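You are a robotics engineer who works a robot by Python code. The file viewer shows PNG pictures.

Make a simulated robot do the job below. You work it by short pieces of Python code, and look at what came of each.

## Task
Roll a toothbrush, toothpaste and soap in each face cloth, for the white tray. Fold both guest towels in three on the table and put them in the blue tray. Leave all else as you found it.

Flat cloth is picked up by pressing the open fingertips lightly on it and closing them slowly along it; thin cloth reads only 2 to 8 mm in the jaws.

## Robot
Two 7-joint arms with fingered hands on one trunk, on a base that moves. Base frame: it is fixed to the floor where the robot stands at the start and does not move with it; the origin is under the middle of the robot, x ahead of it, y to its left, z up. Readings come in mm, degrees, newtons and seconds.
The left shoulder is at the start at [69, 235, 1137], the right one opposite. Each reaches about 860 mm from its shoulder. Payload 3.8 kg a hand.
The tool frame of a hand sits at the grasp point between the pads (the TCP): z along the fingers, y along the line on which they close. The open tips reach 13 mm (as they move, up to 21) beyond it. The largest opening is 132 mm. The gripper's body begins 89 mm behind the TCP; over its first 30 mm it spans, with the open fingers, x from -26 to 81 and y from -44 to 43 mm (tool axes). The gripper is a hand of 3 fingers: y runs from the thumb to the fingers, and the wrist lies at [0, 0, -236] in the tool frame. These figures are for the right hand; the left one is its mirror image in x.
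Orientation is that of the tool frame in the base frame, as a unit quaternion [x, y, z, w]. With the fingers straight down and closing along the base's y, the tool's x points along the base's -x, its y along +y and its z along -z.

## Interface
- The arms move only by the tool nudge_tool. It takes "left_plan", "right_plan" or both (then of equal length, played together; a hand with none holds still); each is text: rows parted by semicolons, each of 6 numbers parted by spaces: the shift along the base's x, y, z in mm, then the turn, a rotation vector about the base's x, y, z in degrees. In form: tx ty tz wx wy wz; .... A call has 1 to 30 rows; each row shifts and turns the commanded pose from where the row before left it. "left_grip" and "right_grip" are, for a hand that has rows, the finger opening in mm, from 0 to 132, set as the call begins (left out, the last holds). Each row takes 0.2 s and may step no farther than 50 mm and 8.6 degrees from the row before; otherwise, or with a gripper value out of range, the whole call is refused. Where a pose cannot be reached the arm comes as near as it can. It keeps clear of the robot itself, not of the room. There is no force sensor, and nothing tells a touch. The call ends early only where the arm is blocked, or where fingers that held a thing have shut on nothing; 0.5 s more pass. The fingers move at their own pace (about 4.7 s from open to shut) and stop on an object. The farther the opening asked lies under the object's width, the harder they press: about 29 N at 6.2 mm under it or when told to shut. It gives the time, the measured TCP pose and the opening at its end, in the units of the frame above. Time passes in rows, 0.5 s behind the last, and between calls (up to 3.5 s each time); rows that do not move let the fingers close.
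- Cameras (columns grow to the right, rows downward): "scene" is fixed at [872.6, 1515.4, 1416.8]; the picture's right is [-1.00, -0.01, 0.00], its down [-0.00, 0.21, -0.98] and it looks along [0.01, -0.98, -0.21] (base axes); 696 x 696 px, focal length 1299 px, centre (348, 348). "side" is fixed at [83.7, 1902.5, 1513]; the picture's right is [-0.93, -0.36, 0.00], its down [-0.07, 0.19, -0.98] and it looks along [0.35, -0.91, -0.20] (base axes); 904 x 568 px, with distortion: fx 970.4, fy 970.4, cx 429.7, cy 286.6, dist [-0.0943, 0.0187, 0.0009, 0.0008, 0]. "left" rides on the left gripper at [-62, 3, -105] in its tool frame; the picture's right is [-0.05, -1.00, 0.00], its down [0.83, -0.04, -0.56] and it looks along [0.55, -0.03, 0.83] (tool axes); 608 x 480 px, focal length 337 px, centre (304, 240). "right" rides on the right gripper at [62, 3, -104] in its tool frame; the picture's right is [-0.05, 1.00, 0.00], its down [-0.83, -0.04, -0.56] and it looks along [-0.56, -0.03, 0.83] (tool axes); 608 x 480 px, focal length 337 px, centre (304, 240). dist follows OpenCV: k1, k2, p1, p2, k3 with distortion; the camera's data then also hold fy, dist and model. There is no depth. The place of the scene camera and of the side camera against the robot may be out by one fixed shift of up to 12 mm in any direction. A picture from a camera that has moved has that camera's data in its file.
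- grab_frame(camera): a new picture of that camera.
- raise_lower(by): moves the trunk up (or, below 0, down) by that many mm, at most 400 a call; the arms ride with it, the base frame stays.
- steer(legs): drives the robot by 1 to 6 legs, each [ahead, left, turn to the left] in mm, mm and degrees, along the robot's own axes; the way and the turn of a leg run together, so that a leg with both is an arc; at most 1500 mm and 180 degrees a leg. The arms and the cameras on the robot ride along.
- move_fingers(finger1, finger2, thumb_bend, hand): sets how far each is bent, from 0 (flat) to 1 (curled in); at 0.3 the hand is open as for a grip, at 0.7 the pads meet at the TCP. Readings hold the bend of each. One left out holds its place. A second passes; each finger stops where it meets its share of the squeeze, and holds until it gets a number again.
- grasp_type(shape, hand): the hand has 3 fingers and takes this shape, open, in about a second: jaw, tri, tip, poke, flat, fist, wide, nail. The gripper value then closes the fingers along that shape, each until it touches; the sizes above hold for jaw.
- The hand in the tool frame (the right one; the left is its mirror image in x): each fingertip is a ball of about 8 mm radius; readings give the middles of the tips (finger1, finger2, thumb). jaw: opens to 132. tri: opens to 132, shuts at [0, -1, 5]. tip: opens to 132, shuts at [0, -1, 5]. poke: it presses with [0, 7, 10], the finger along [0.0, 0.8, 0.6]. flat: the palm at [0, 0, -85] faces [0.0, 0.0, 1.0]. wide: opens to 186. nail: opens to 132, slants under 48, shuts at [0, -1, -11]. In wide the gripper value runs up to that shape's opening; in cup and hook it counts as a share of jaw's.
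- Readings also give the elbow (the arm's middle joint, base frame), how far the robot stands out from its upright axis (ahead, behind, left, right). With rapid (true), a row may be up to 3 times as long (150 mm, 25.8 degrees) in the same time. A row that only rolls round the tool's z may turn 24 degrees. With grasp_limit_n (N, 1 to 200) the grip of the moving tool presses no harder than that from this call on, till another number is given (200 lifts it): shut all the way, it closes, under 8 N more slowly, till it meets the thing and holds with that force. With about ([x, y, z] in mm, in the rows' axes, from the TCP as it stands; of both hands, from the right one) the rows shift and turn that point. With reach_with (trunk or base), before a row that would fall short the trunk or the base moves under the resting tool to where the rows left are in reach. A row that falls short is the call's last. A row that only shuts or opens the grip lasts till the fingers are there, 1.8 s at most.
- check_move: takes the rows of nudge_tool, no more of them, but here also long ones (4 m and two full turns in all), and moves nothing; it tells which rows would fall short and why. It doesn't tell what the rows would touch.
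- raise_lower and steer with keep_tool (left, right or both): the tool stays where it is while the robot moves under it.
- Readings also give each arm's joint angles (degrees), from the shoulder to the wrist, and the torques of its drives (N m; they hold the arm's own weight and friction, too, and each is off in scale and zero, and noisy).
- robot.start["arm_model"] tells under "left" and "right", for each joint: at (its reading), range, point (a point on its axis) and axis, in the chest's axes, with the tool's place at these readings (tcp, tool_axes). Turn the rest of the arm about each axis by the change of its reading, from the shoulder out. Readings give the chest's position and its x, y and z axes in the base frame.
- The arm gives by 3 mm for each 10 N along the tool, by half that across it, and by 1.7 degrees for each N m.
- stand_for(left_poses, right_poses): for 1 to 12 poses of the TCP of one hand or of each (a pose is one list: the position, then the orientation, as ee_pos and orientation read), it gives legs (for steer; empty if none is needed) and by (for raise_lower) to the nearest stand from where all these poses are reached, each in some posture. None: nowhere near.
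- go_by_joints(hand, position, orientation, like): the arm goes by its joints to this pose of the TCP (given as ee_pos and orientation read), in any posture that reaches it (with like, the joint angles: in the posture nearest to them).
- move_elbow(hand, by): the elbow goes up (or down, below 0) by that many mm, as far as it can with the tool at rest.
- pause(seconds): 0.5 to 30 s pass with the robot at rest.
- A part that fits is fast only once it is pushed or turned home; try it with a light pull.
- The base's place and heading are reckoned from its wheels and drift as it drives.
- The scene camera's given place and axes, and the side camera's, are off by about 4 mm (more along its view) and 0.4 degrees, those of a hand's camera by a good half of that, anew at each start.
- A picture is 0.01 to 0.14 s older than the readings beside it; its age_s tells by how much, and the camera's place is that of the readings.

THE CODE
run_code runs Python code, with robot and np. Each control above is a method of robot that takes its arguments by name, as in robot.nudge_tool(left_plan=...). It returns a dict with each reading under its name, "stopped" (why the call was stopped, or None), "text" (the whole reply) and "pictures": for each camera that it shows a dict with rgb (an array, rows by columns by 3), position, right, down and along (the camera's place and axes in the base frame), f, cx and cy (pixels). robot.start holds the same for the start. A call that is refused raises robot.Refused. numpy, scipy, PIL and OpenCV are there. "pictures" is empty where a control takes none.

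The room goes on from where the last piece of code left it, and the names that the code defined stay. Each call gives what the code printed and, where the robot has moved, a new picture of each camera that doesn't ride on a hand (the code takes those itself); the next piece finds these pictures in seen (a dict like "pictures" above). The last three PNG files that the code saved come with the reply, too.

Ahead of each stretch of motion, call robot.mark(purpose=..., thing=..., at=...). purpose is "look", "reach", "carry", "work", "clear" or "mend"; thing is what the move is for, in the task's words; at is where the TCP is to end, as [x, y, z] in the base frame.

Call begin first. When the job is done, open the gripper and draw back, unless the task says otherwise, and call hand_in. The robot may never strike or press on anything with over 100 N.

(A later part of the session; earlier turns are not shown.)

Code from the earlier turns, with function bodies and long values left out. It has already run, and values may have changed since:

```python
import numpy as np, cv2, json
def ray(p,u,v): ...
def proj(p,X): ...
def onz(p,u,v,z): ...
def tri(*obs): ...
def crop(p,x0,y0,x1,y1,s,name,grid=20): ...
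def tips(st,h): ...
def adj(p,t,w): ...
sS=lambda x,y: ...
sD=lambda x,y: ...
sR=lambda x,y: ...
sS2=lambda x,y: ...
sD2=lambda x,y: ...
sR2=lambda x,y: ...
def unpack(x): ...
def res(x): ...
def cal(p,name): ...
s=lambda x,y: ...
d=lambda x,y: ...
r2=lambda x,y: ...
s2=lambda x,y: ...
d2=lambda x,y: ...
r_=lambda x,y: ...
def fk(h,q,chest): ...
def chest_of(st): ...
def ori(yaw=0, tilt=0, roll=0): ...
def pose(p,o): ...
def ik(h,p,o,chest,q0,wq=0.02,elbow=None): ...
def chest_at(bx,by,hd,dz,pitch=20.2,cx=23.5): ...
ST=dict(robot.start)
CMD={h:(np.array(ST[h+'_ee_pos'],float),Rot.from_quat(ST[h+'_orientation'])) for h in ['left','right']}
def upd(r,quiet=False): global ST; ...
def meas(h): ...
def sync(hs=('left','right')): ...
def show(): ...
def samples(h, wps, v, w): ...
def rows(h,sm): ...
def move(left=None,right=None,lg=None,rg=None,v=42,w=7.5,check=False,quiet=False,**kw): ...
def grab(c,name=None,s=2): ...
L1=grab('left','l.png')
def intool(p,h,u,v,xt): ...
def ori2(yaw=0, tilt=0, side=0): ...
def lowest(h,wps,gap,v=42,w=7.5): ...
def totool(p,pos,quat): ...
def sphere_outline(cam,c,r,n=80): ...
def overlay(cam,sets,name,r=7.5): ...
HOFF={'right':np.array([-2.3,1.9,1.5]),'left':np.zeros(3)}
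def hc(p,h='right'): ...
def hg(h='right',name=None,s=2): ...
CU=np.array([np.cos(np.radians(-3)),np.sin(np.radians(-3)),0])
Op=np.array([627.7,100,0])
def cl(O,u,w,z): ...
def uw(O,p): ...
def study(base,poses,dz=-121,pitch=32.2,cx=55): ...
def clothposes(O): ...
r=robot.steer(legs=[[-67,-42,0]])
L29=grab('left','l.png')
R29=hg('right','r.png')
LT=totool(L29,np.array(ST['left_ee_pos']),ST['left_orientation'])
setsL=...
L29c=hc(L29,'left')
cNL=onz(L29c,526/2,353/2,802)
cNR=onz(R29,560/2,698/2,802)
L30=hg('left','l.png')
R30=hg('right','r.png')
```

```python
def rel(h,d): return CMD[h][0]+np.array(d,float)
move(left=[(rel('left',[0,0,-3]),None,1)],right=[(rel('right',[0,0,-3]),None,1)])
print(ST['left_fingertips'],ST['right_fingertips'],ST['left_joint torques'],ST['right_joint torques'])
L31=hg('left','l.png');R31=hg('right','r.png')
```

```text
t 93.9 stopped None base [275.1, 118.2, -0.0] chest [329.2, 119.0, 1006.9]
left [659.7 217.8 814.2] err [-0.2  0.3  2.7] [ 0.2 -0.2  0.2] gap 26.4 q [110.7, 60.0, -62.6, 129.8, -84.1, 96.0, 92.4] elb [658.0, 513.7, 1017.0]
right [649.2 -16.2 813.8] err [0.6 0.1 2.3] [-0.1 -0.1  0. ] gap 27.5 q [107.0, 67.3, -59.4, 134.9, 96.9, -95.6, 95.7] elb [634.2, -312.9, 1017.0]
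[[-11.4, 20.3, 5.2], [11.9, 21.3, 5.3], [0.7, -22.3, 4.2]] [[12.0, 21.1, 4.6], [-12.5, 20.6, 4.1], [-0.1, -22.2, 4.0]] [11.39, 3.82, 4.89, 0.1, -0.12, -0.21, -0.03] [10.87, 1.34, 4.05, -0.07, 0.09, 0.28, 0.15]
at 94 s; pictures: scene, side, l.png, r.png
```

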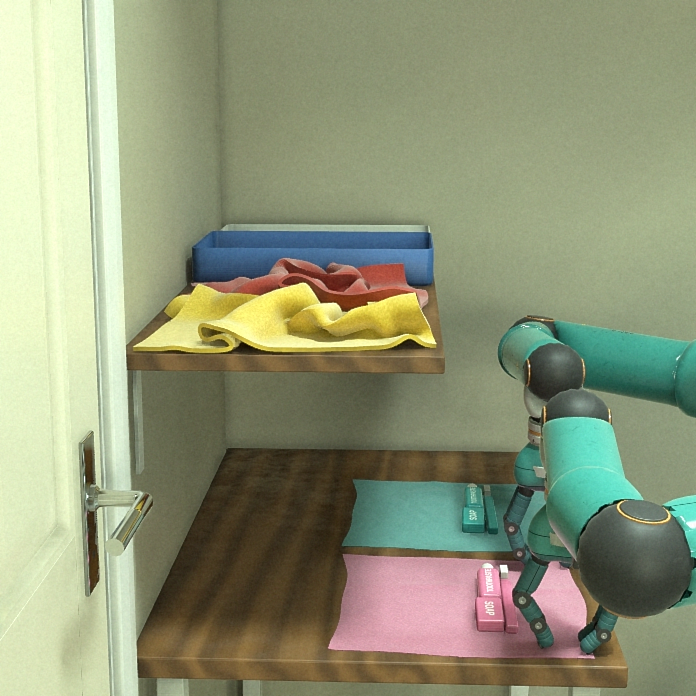

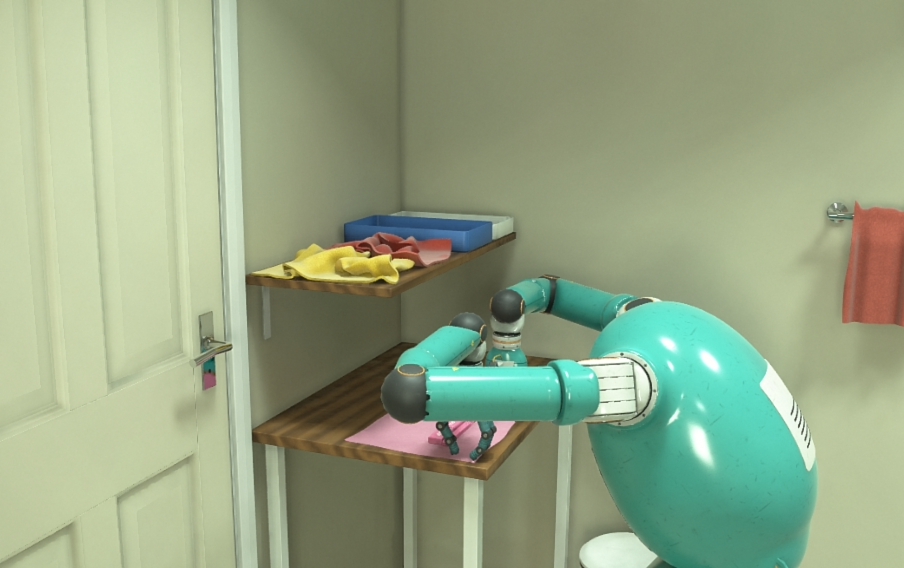

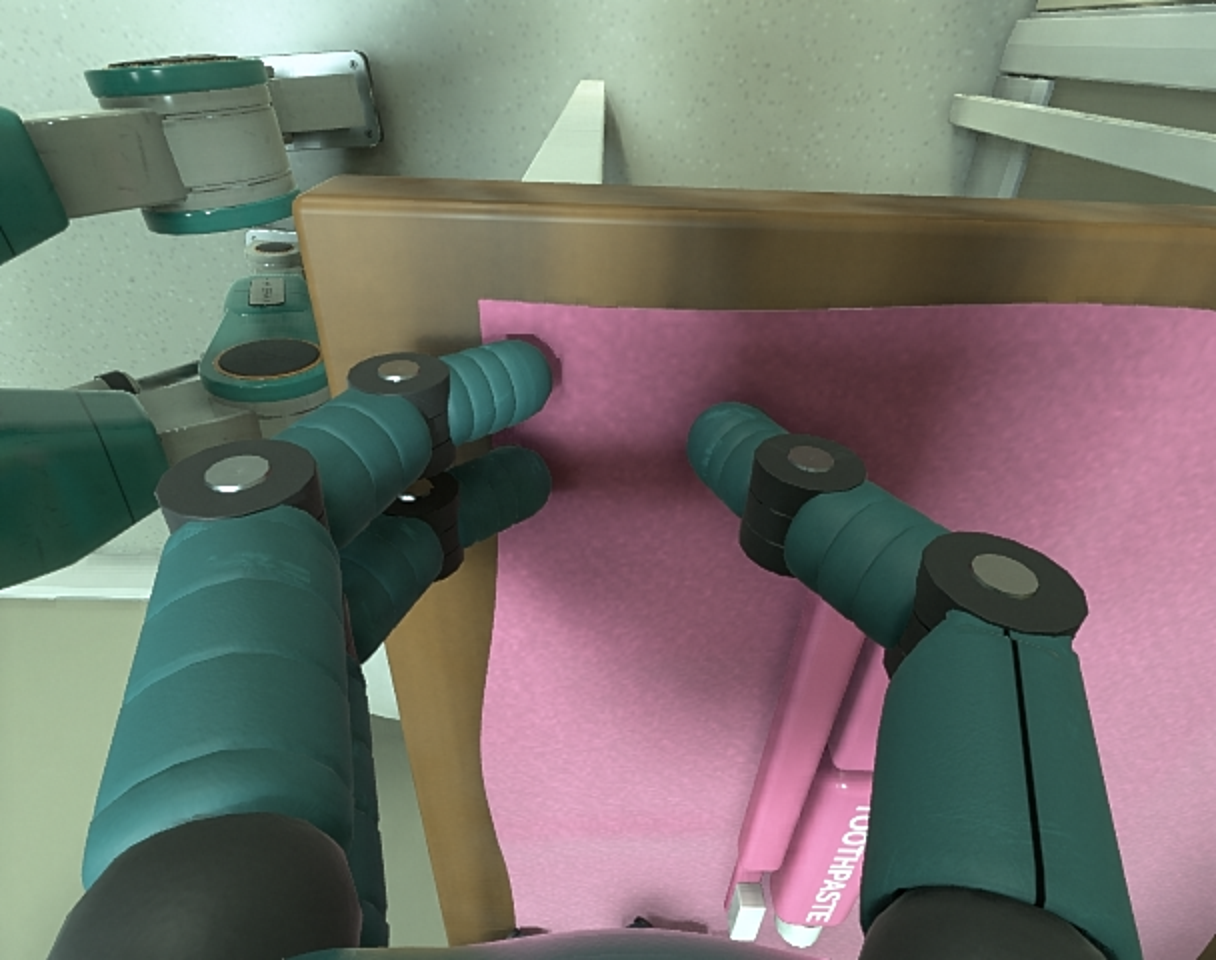

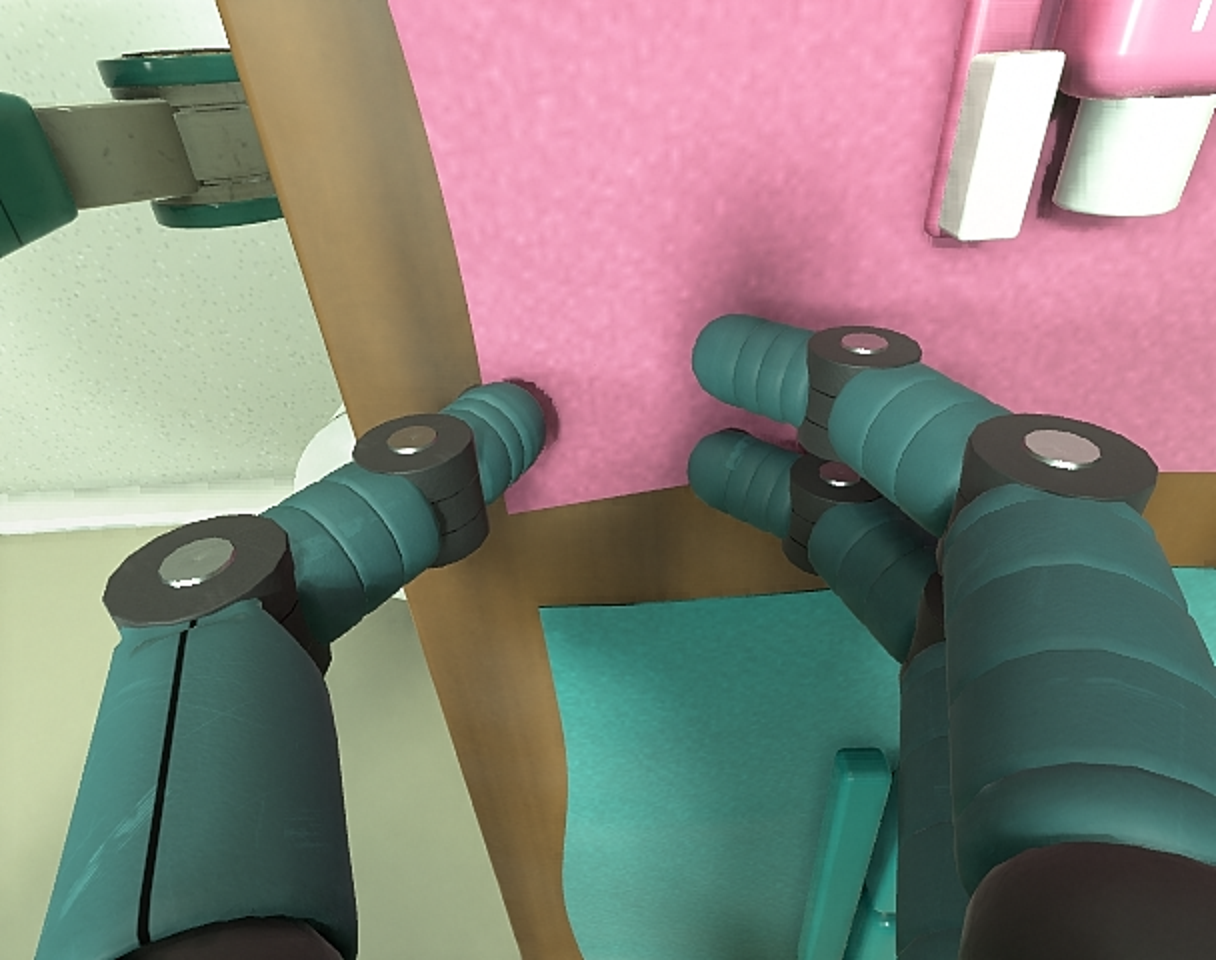

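```python
robot.mark(purpose='work',thing='pink face cloth',at=cl(Op,125,-115,835).tolist())
move(left=[(rel('left',CU*12+[0,0,0.7]),None,5),(None,None,2)],right=[(rel('right',CU*12+[0,0,0.7]),None,5),(None,None,2)],lg=0,rg=0,grasp_limit_n=20)
print(ST['left_fingertips'],ST['right_fingertips'],ST['left_bend'],ST['right_bend'])
L32=hg('left','l.png');R32=hg('right','r.png');S32=cal(grab('scene'),'scene');crop(S32,440,520,640,680,6,'a.png',10)
```

```text
t 95.8 stopped None base [275.1, 118.2, -0.0] chest [329.3, 119.0, 1006.9]
left [671.8 216.7 814.9] err [-0.1 -0.1  2.7] [ 0.2 -0.2  0.2] gap 0.0 q [110.7, 59.7, -62.6, 127.5, -84.6, 96.3, 90.4] elb [659.1, 513.2, 1017.1]
right [661.7 -15.6 814.5] err [1.1 1.3 2.3] [ 0.2 -0.2  0. ] gap 0.0 q [107.0, 67.1, -59.4, 132.3, 96.6, -95.8, 93.3] elb [634.0, -311.8, 1017.0]
[[-12.1, 4.1, 6.0], [11.7, 5.2, 5.9], [-0.2, -7.1, 5.2]] [[12.0, 6.0, 5.8], [-11.8, 3.8, 6.4], [-0.3, -8.2, 4.2]] [0.71, 0.71, 0.7] [0.71, 0.71, 0.7]
at 96 s; pictures: scene, side, l.png, r.png, a.png
```

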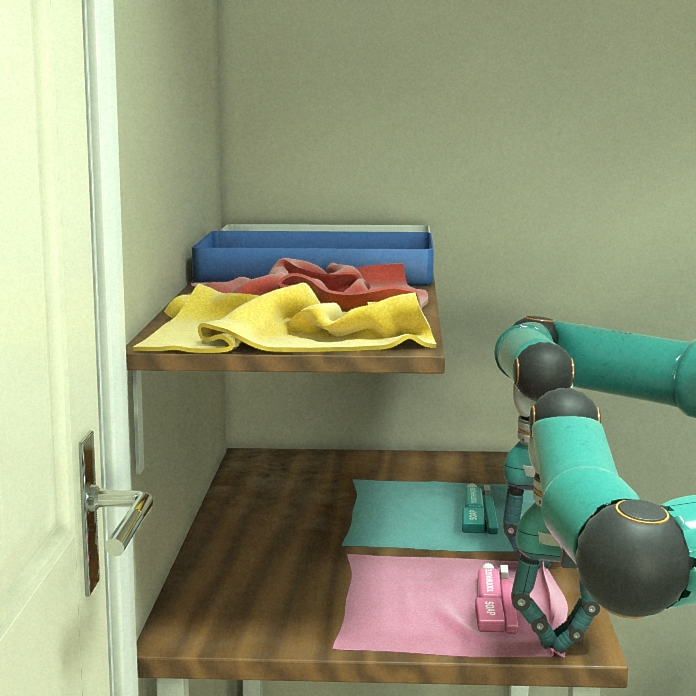

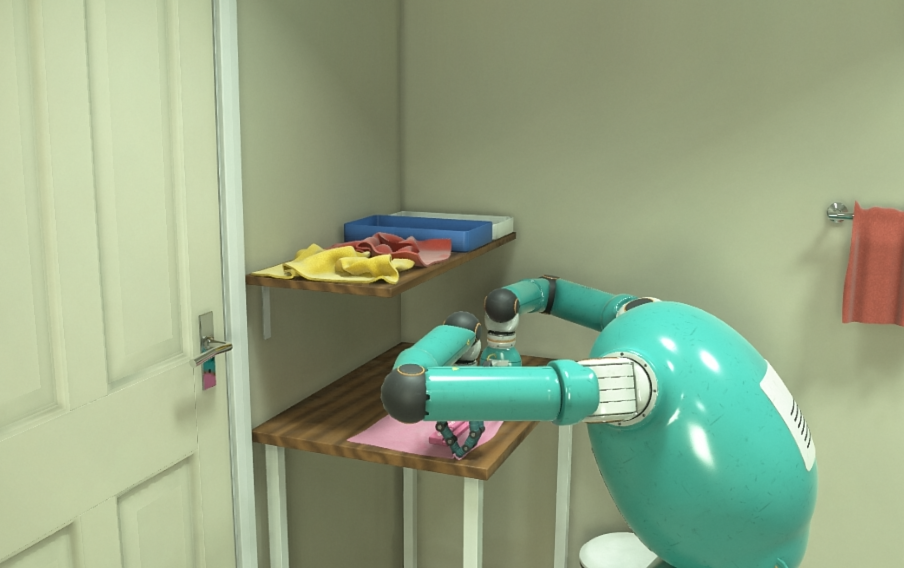

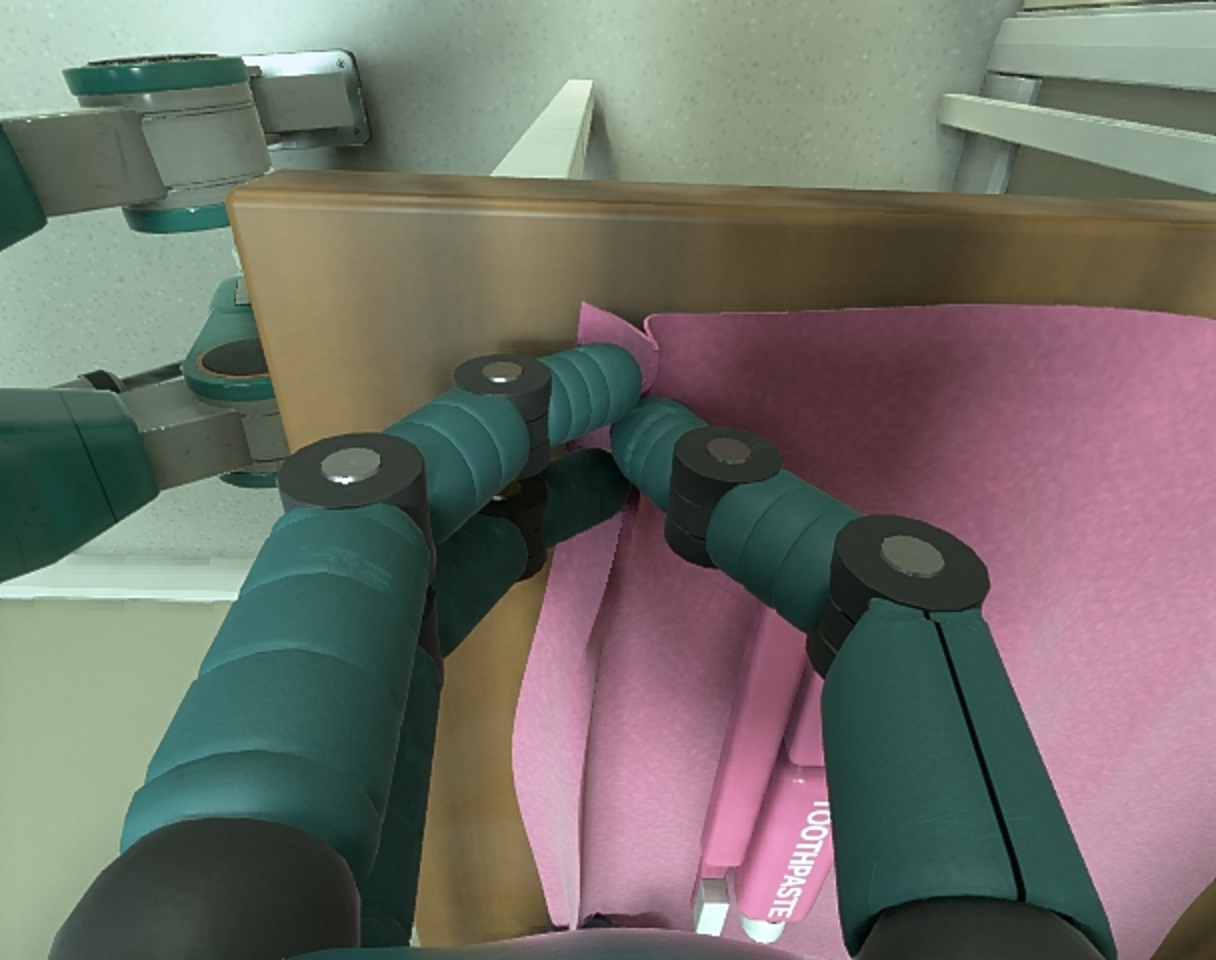

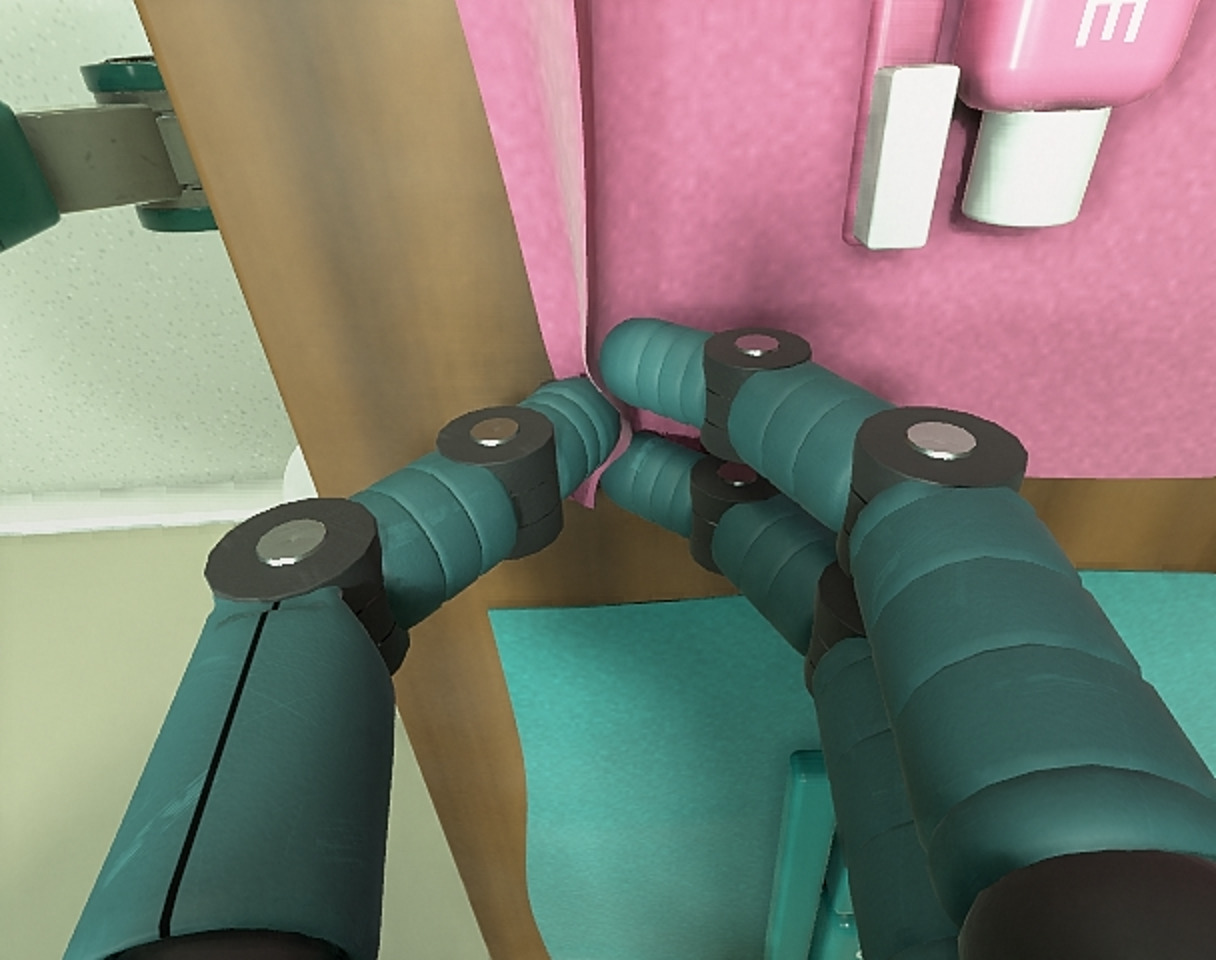

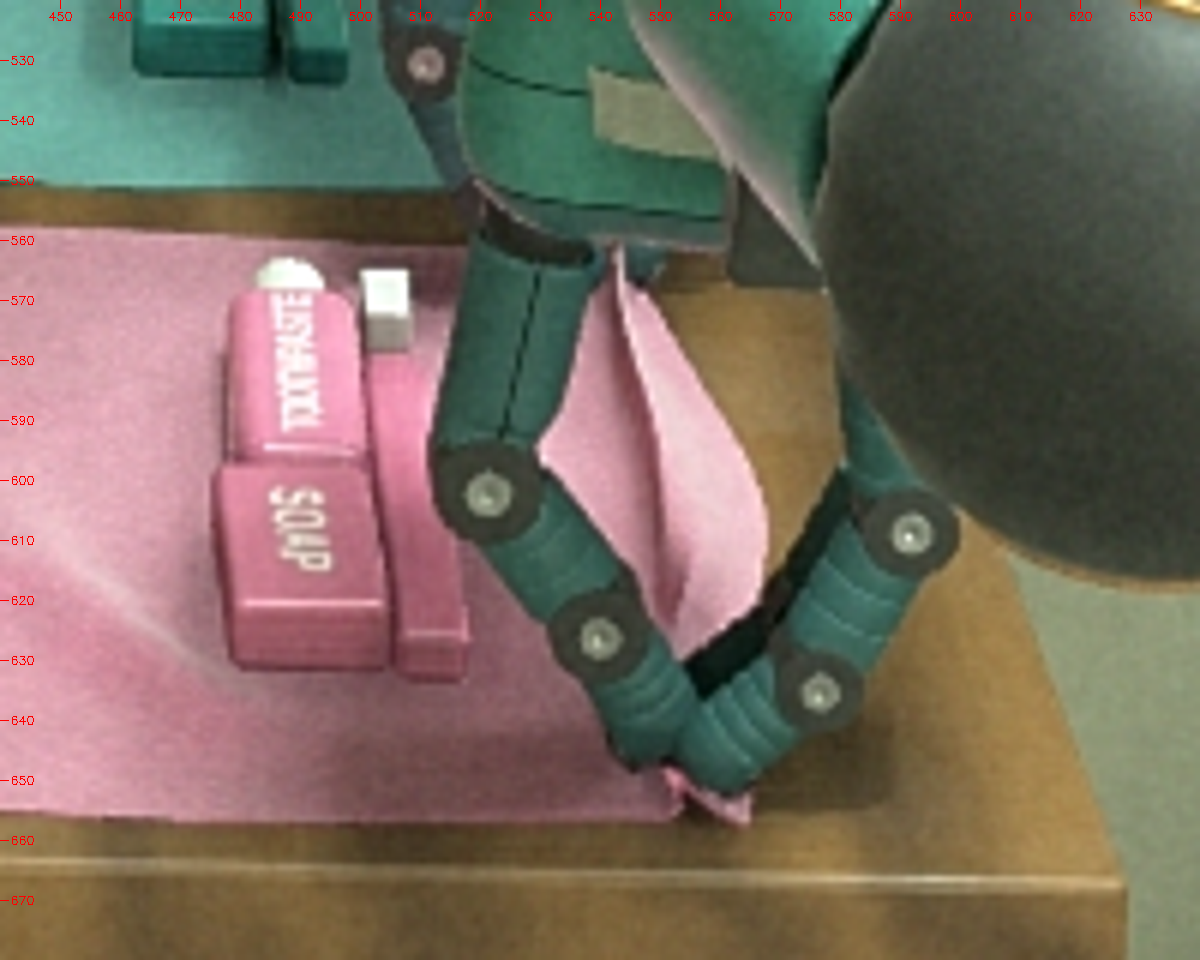

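```python
print(uw(Op,onz(S32,512,633,799)),uw(Op,onz(S32,492,631,799)),uw(Op,onz(S32,500,657,799)))
def both(O,path,wl,wr,yl=87,yr=-93):
    # path: (u,z,lean toward the far side,rows)
    return dict(left=[(cl(O,u,wl,z),ori2(yl,0,t if yl>0 else -t),n) for u,z,t,n in path],right=[(cl(O,u,wr,z),ori2(yr,0,t if yr>0 else -t),n) for u,z,t,n in path])
path=[(42,825,0,1),(53,838,0,1),(70,845,2,1),(88,844,5,1),(102,838,8,1),(111,831,10,1)]
move(**both(Op,path,119.5,-115.5))
L33=hg('left','l.png');R33=hg('right','r.png');S33=cal(grab('scene'),'scene');crop(S33,400,520,600,680,6,'a.png',10)
```

```text
[ 82.6  84.1 799. ] [104.6  80.3 799. ] [ 98.7 145.5 799. ]
t 97.5 stopped None base [275.1, 118.1, -0.0] chest [329.6, 119.0, 1006.8]
left [744.7 213.2 830.4] err [-0.1 -0.3 -0.6] [-0.   0.1 -0. ] gap 0.0 q [112.5, 54.1, -62.6, 101.9, -78.1, 102.3, 72.0] elb [673.0, 483.9, 1014.8]
right [732.3 -20.6 829.8] err [-0.2  0.6 -1.2] [ 0.1 -0.  -0.1] gap 0.0 q [108.3, 62.5, -59.3, 108.4, 103.1, -101.8, 75.7] elb [649.1, -291.0, 1013.0]
at 97 s; pictures: scene, side, l.png, r.png, a.png
```

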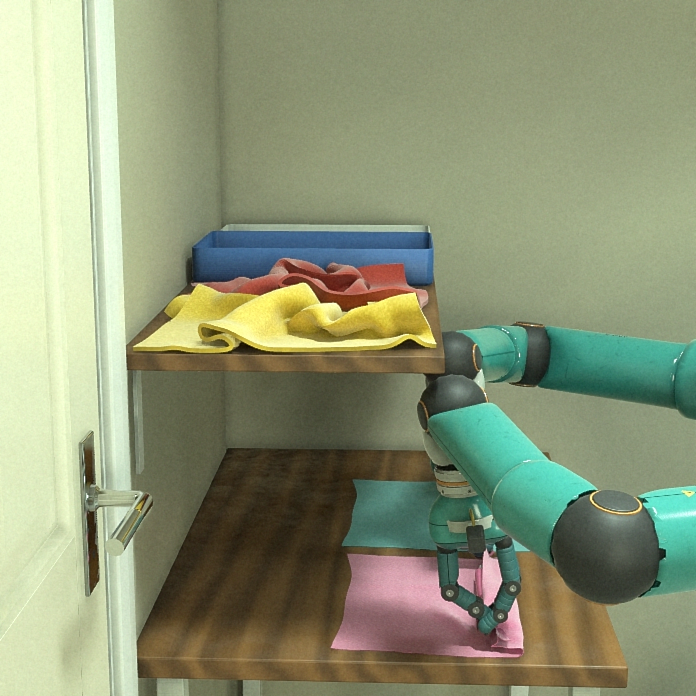

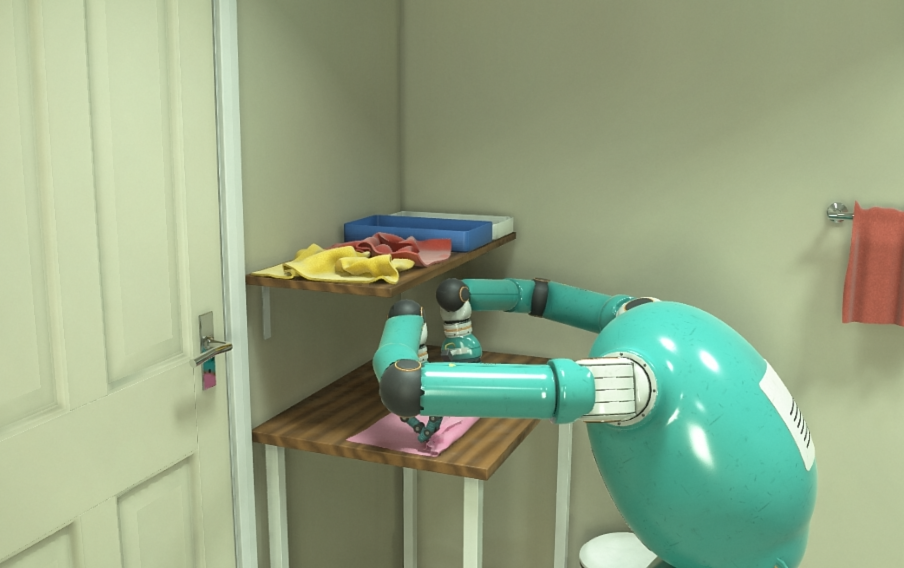

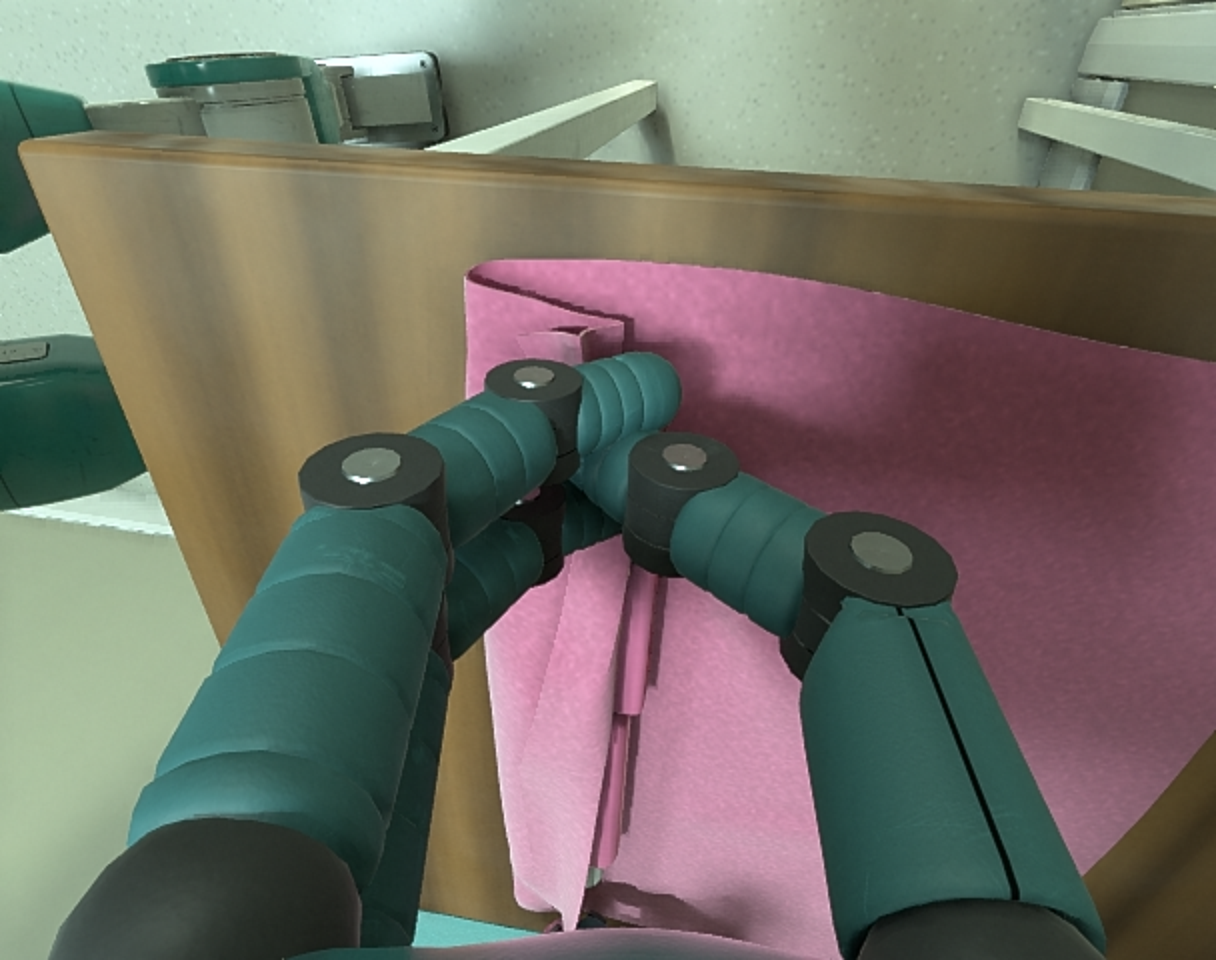

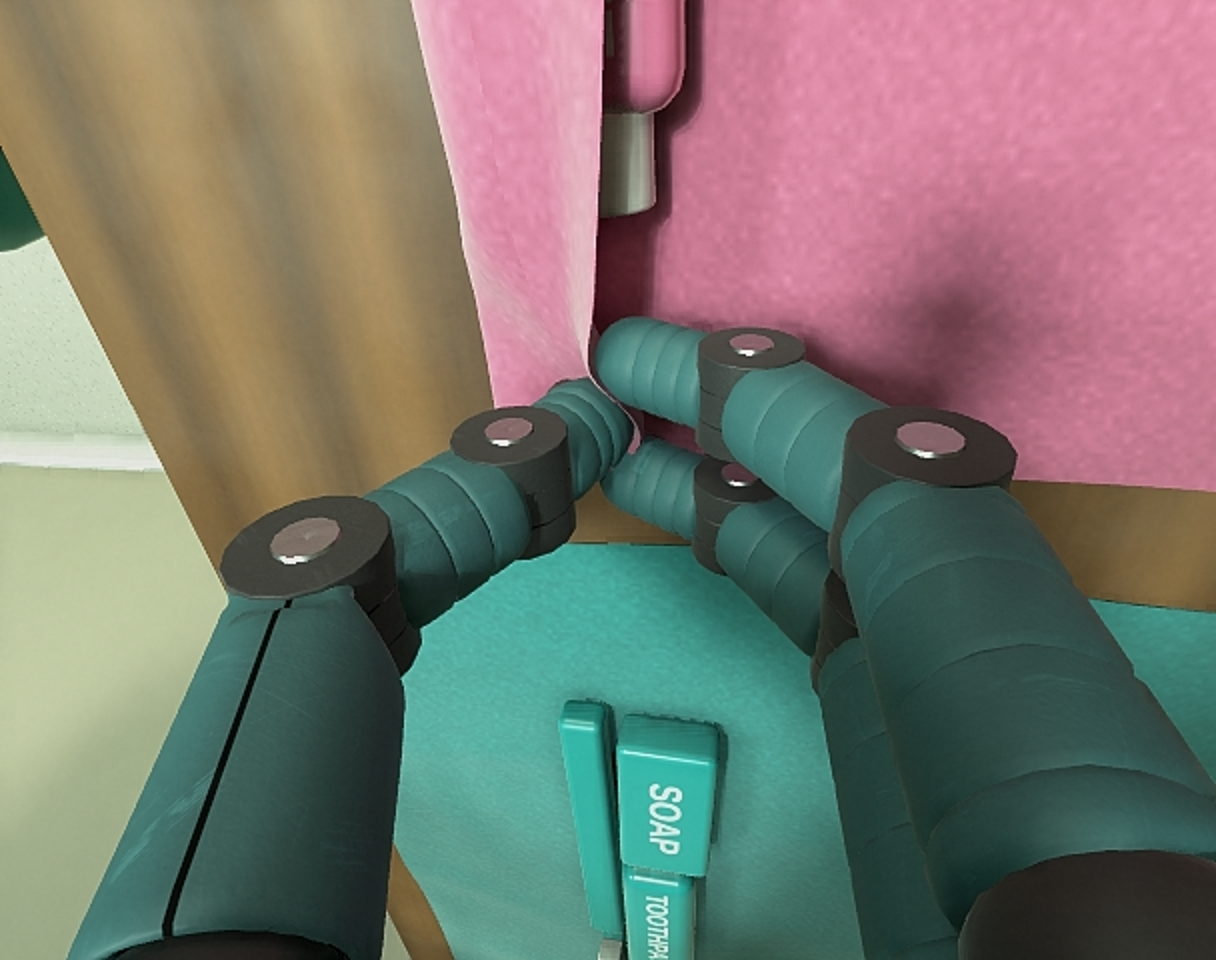

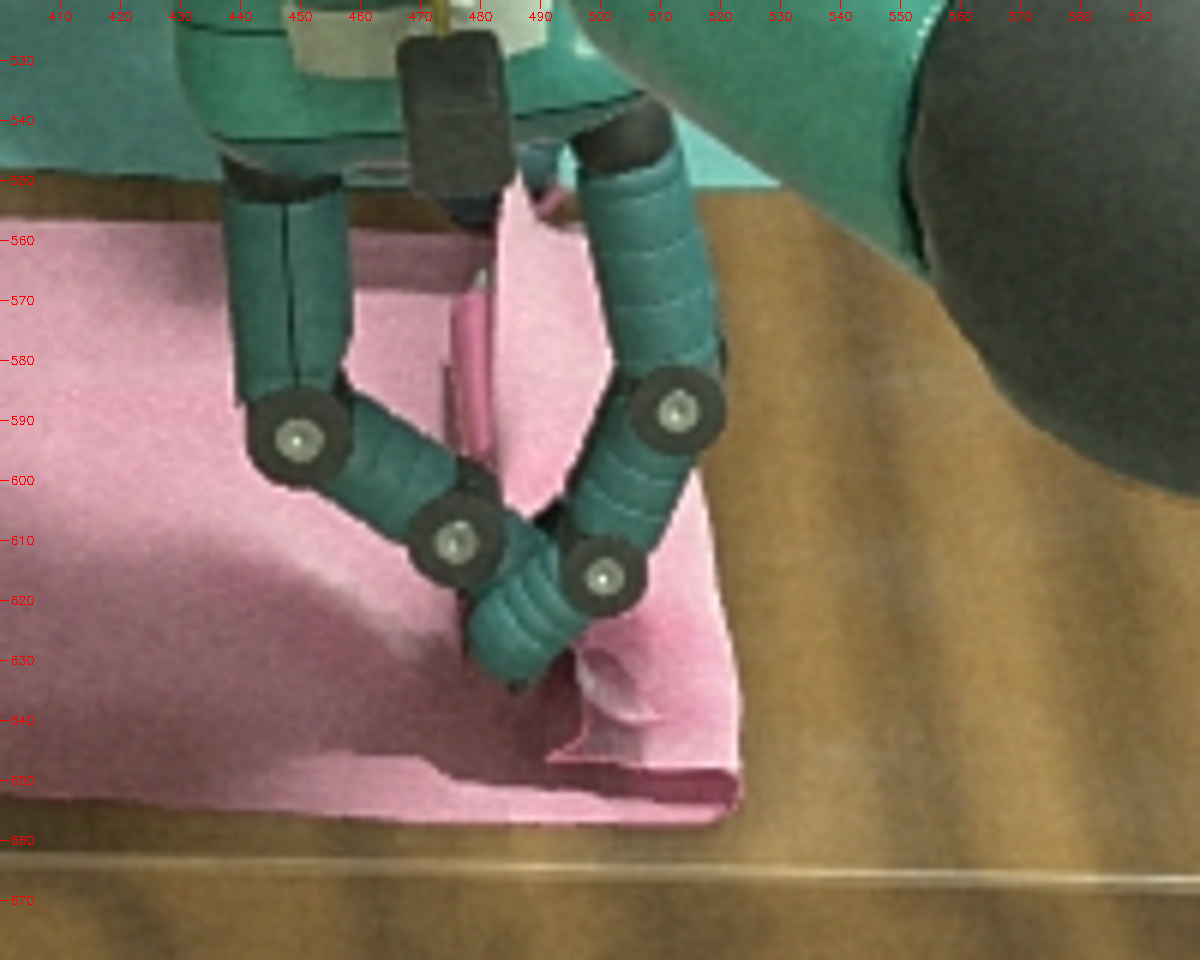

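```python
print(ST['left_fingertips'],ST['right_fingertips'],ST['left_bend'],ST['right_bend'])
print('near fold L',[uw(Op,onz(L33,u/2,v/2,807)) for u,v in [(467,280),(468,390),(485,640),(500,780),(515,900)]])
print('near fold R',[uw(Op,onz(R33,u/2,v/2,807)) for u,v in [(412,0),(460,230),(495,400)]])
print('soap far',[uw(Op,onz(L33,u/2,v/2,815)) for u,v in [(660,580),(641,712)]],uw(Op,onz(R33,686/2,10/2,812)))
crop(L33,220,120,380,480,4,'a.png',0)
D33=cal(grab('side'),'side');crop(D33,380,390,500,470,10,'b.png',10)
```

```text
[[-11.8, -3.0, 2.5], [11.9, 0.3, 3.0], [-1.0, 3.7, 0.8]] [[11.2, 3.8, 5.6], [-12.2, 3.4, 5.3], [0.5, -5.5, 3.8]] [0.75, 0.74, 0.7] [0.71, 0.72, 0.7]
near fold L [array([ 74.8, 142. , 807. ]), array([ 73.3, 116.7, 807. ]), array([ 73.1,  35.5, 807. ]), array([ 75. , -34.3, 807. ]), array([  78.2, -119.6,  807. ])]
near fold R [array([ 74.3, -49.1, 807. ]), array([ 76. , -85.3, 807. ]), array([  77.5, -121.6,  807. ])]
soap far [array([122. ,  76.4, 815. ]), array([121.3,  26.3, 815. ])] [119.3 -53.  812. ]
at 97 s; pictures: a.png, b.png
```

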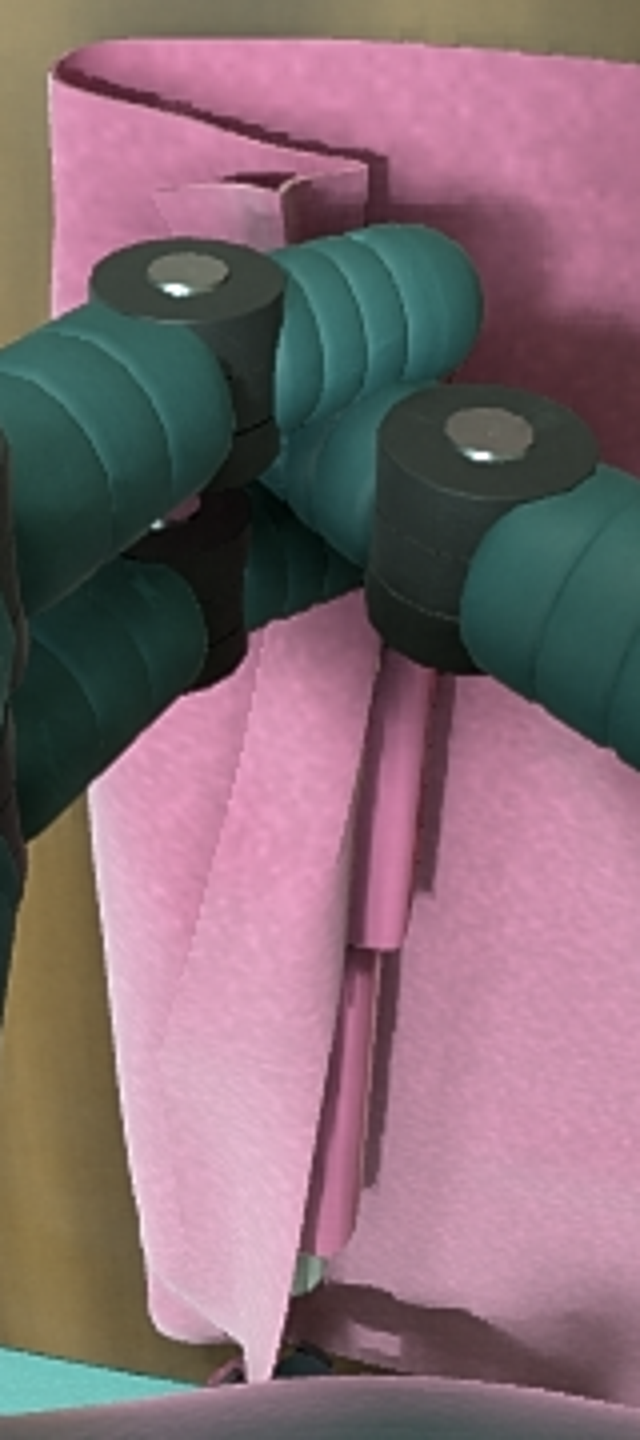

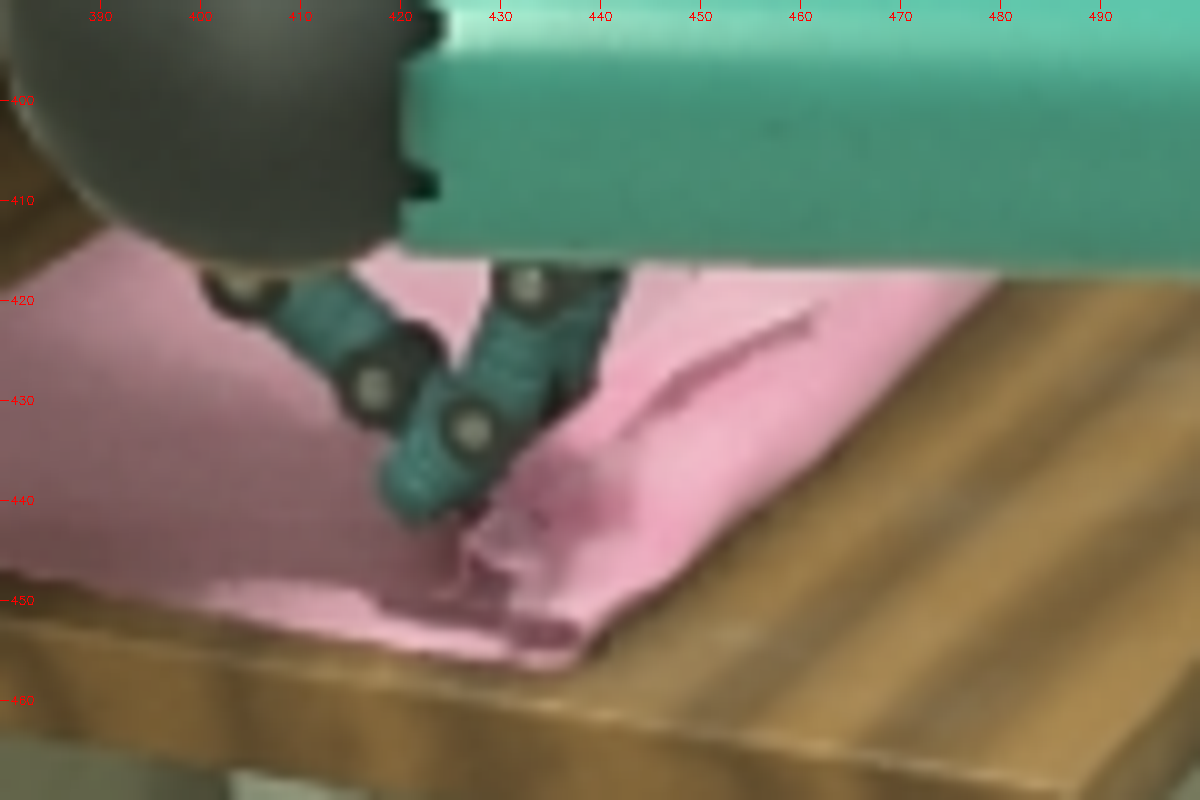

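```python
move(right=[(cl(Op,121,-115.5,827),ori2(-93,0,-8),2)],left=[(cl(Op,121,119.5,829),ori2(87,0,8),2)],quiet=True)
robot.mark(purpose='reach',thing='pink face cloth',at=cl(Op,252,-115,815).tolist())
move(**both(Op,[(134,826,6,3),(165,826,2,2),(250,824,0,3)],118,-115),lg=27,rg=27)
L34=hg('left','l.png');R34=hg('right','r.png');S34=cal(grab('scene'),'scene');crop(S34,320,520,560,680,6,'a.png',10)
```

```text
t 100.4 stopped None base [275.1, 118.2, -0.0] chest [330.0, 118.8, 1005.6]
left [883.7 205.2 823.4] err [ 0.2  0.4 -0.6] [ 0.2  0.3 -0.1] gap 26.9 q [116.8, 44.6, -65.8, 73.9, -91.3, 98.5, 52.0] elb [692.0, 428.8, 1017.8]
right [871.6 -28.2 822.9] err [ 0.3 -0.3 -1.1] [ 0.2  0.5 -0.1] gap 28.6 q [112.7, 54.2, -63.2, 82.2, 89.6, -99.0, 56.4] elb [674.1, -246.1, 1013.9]
at 100 s; pictures: scene, side, l.png, r.png, a.png
```

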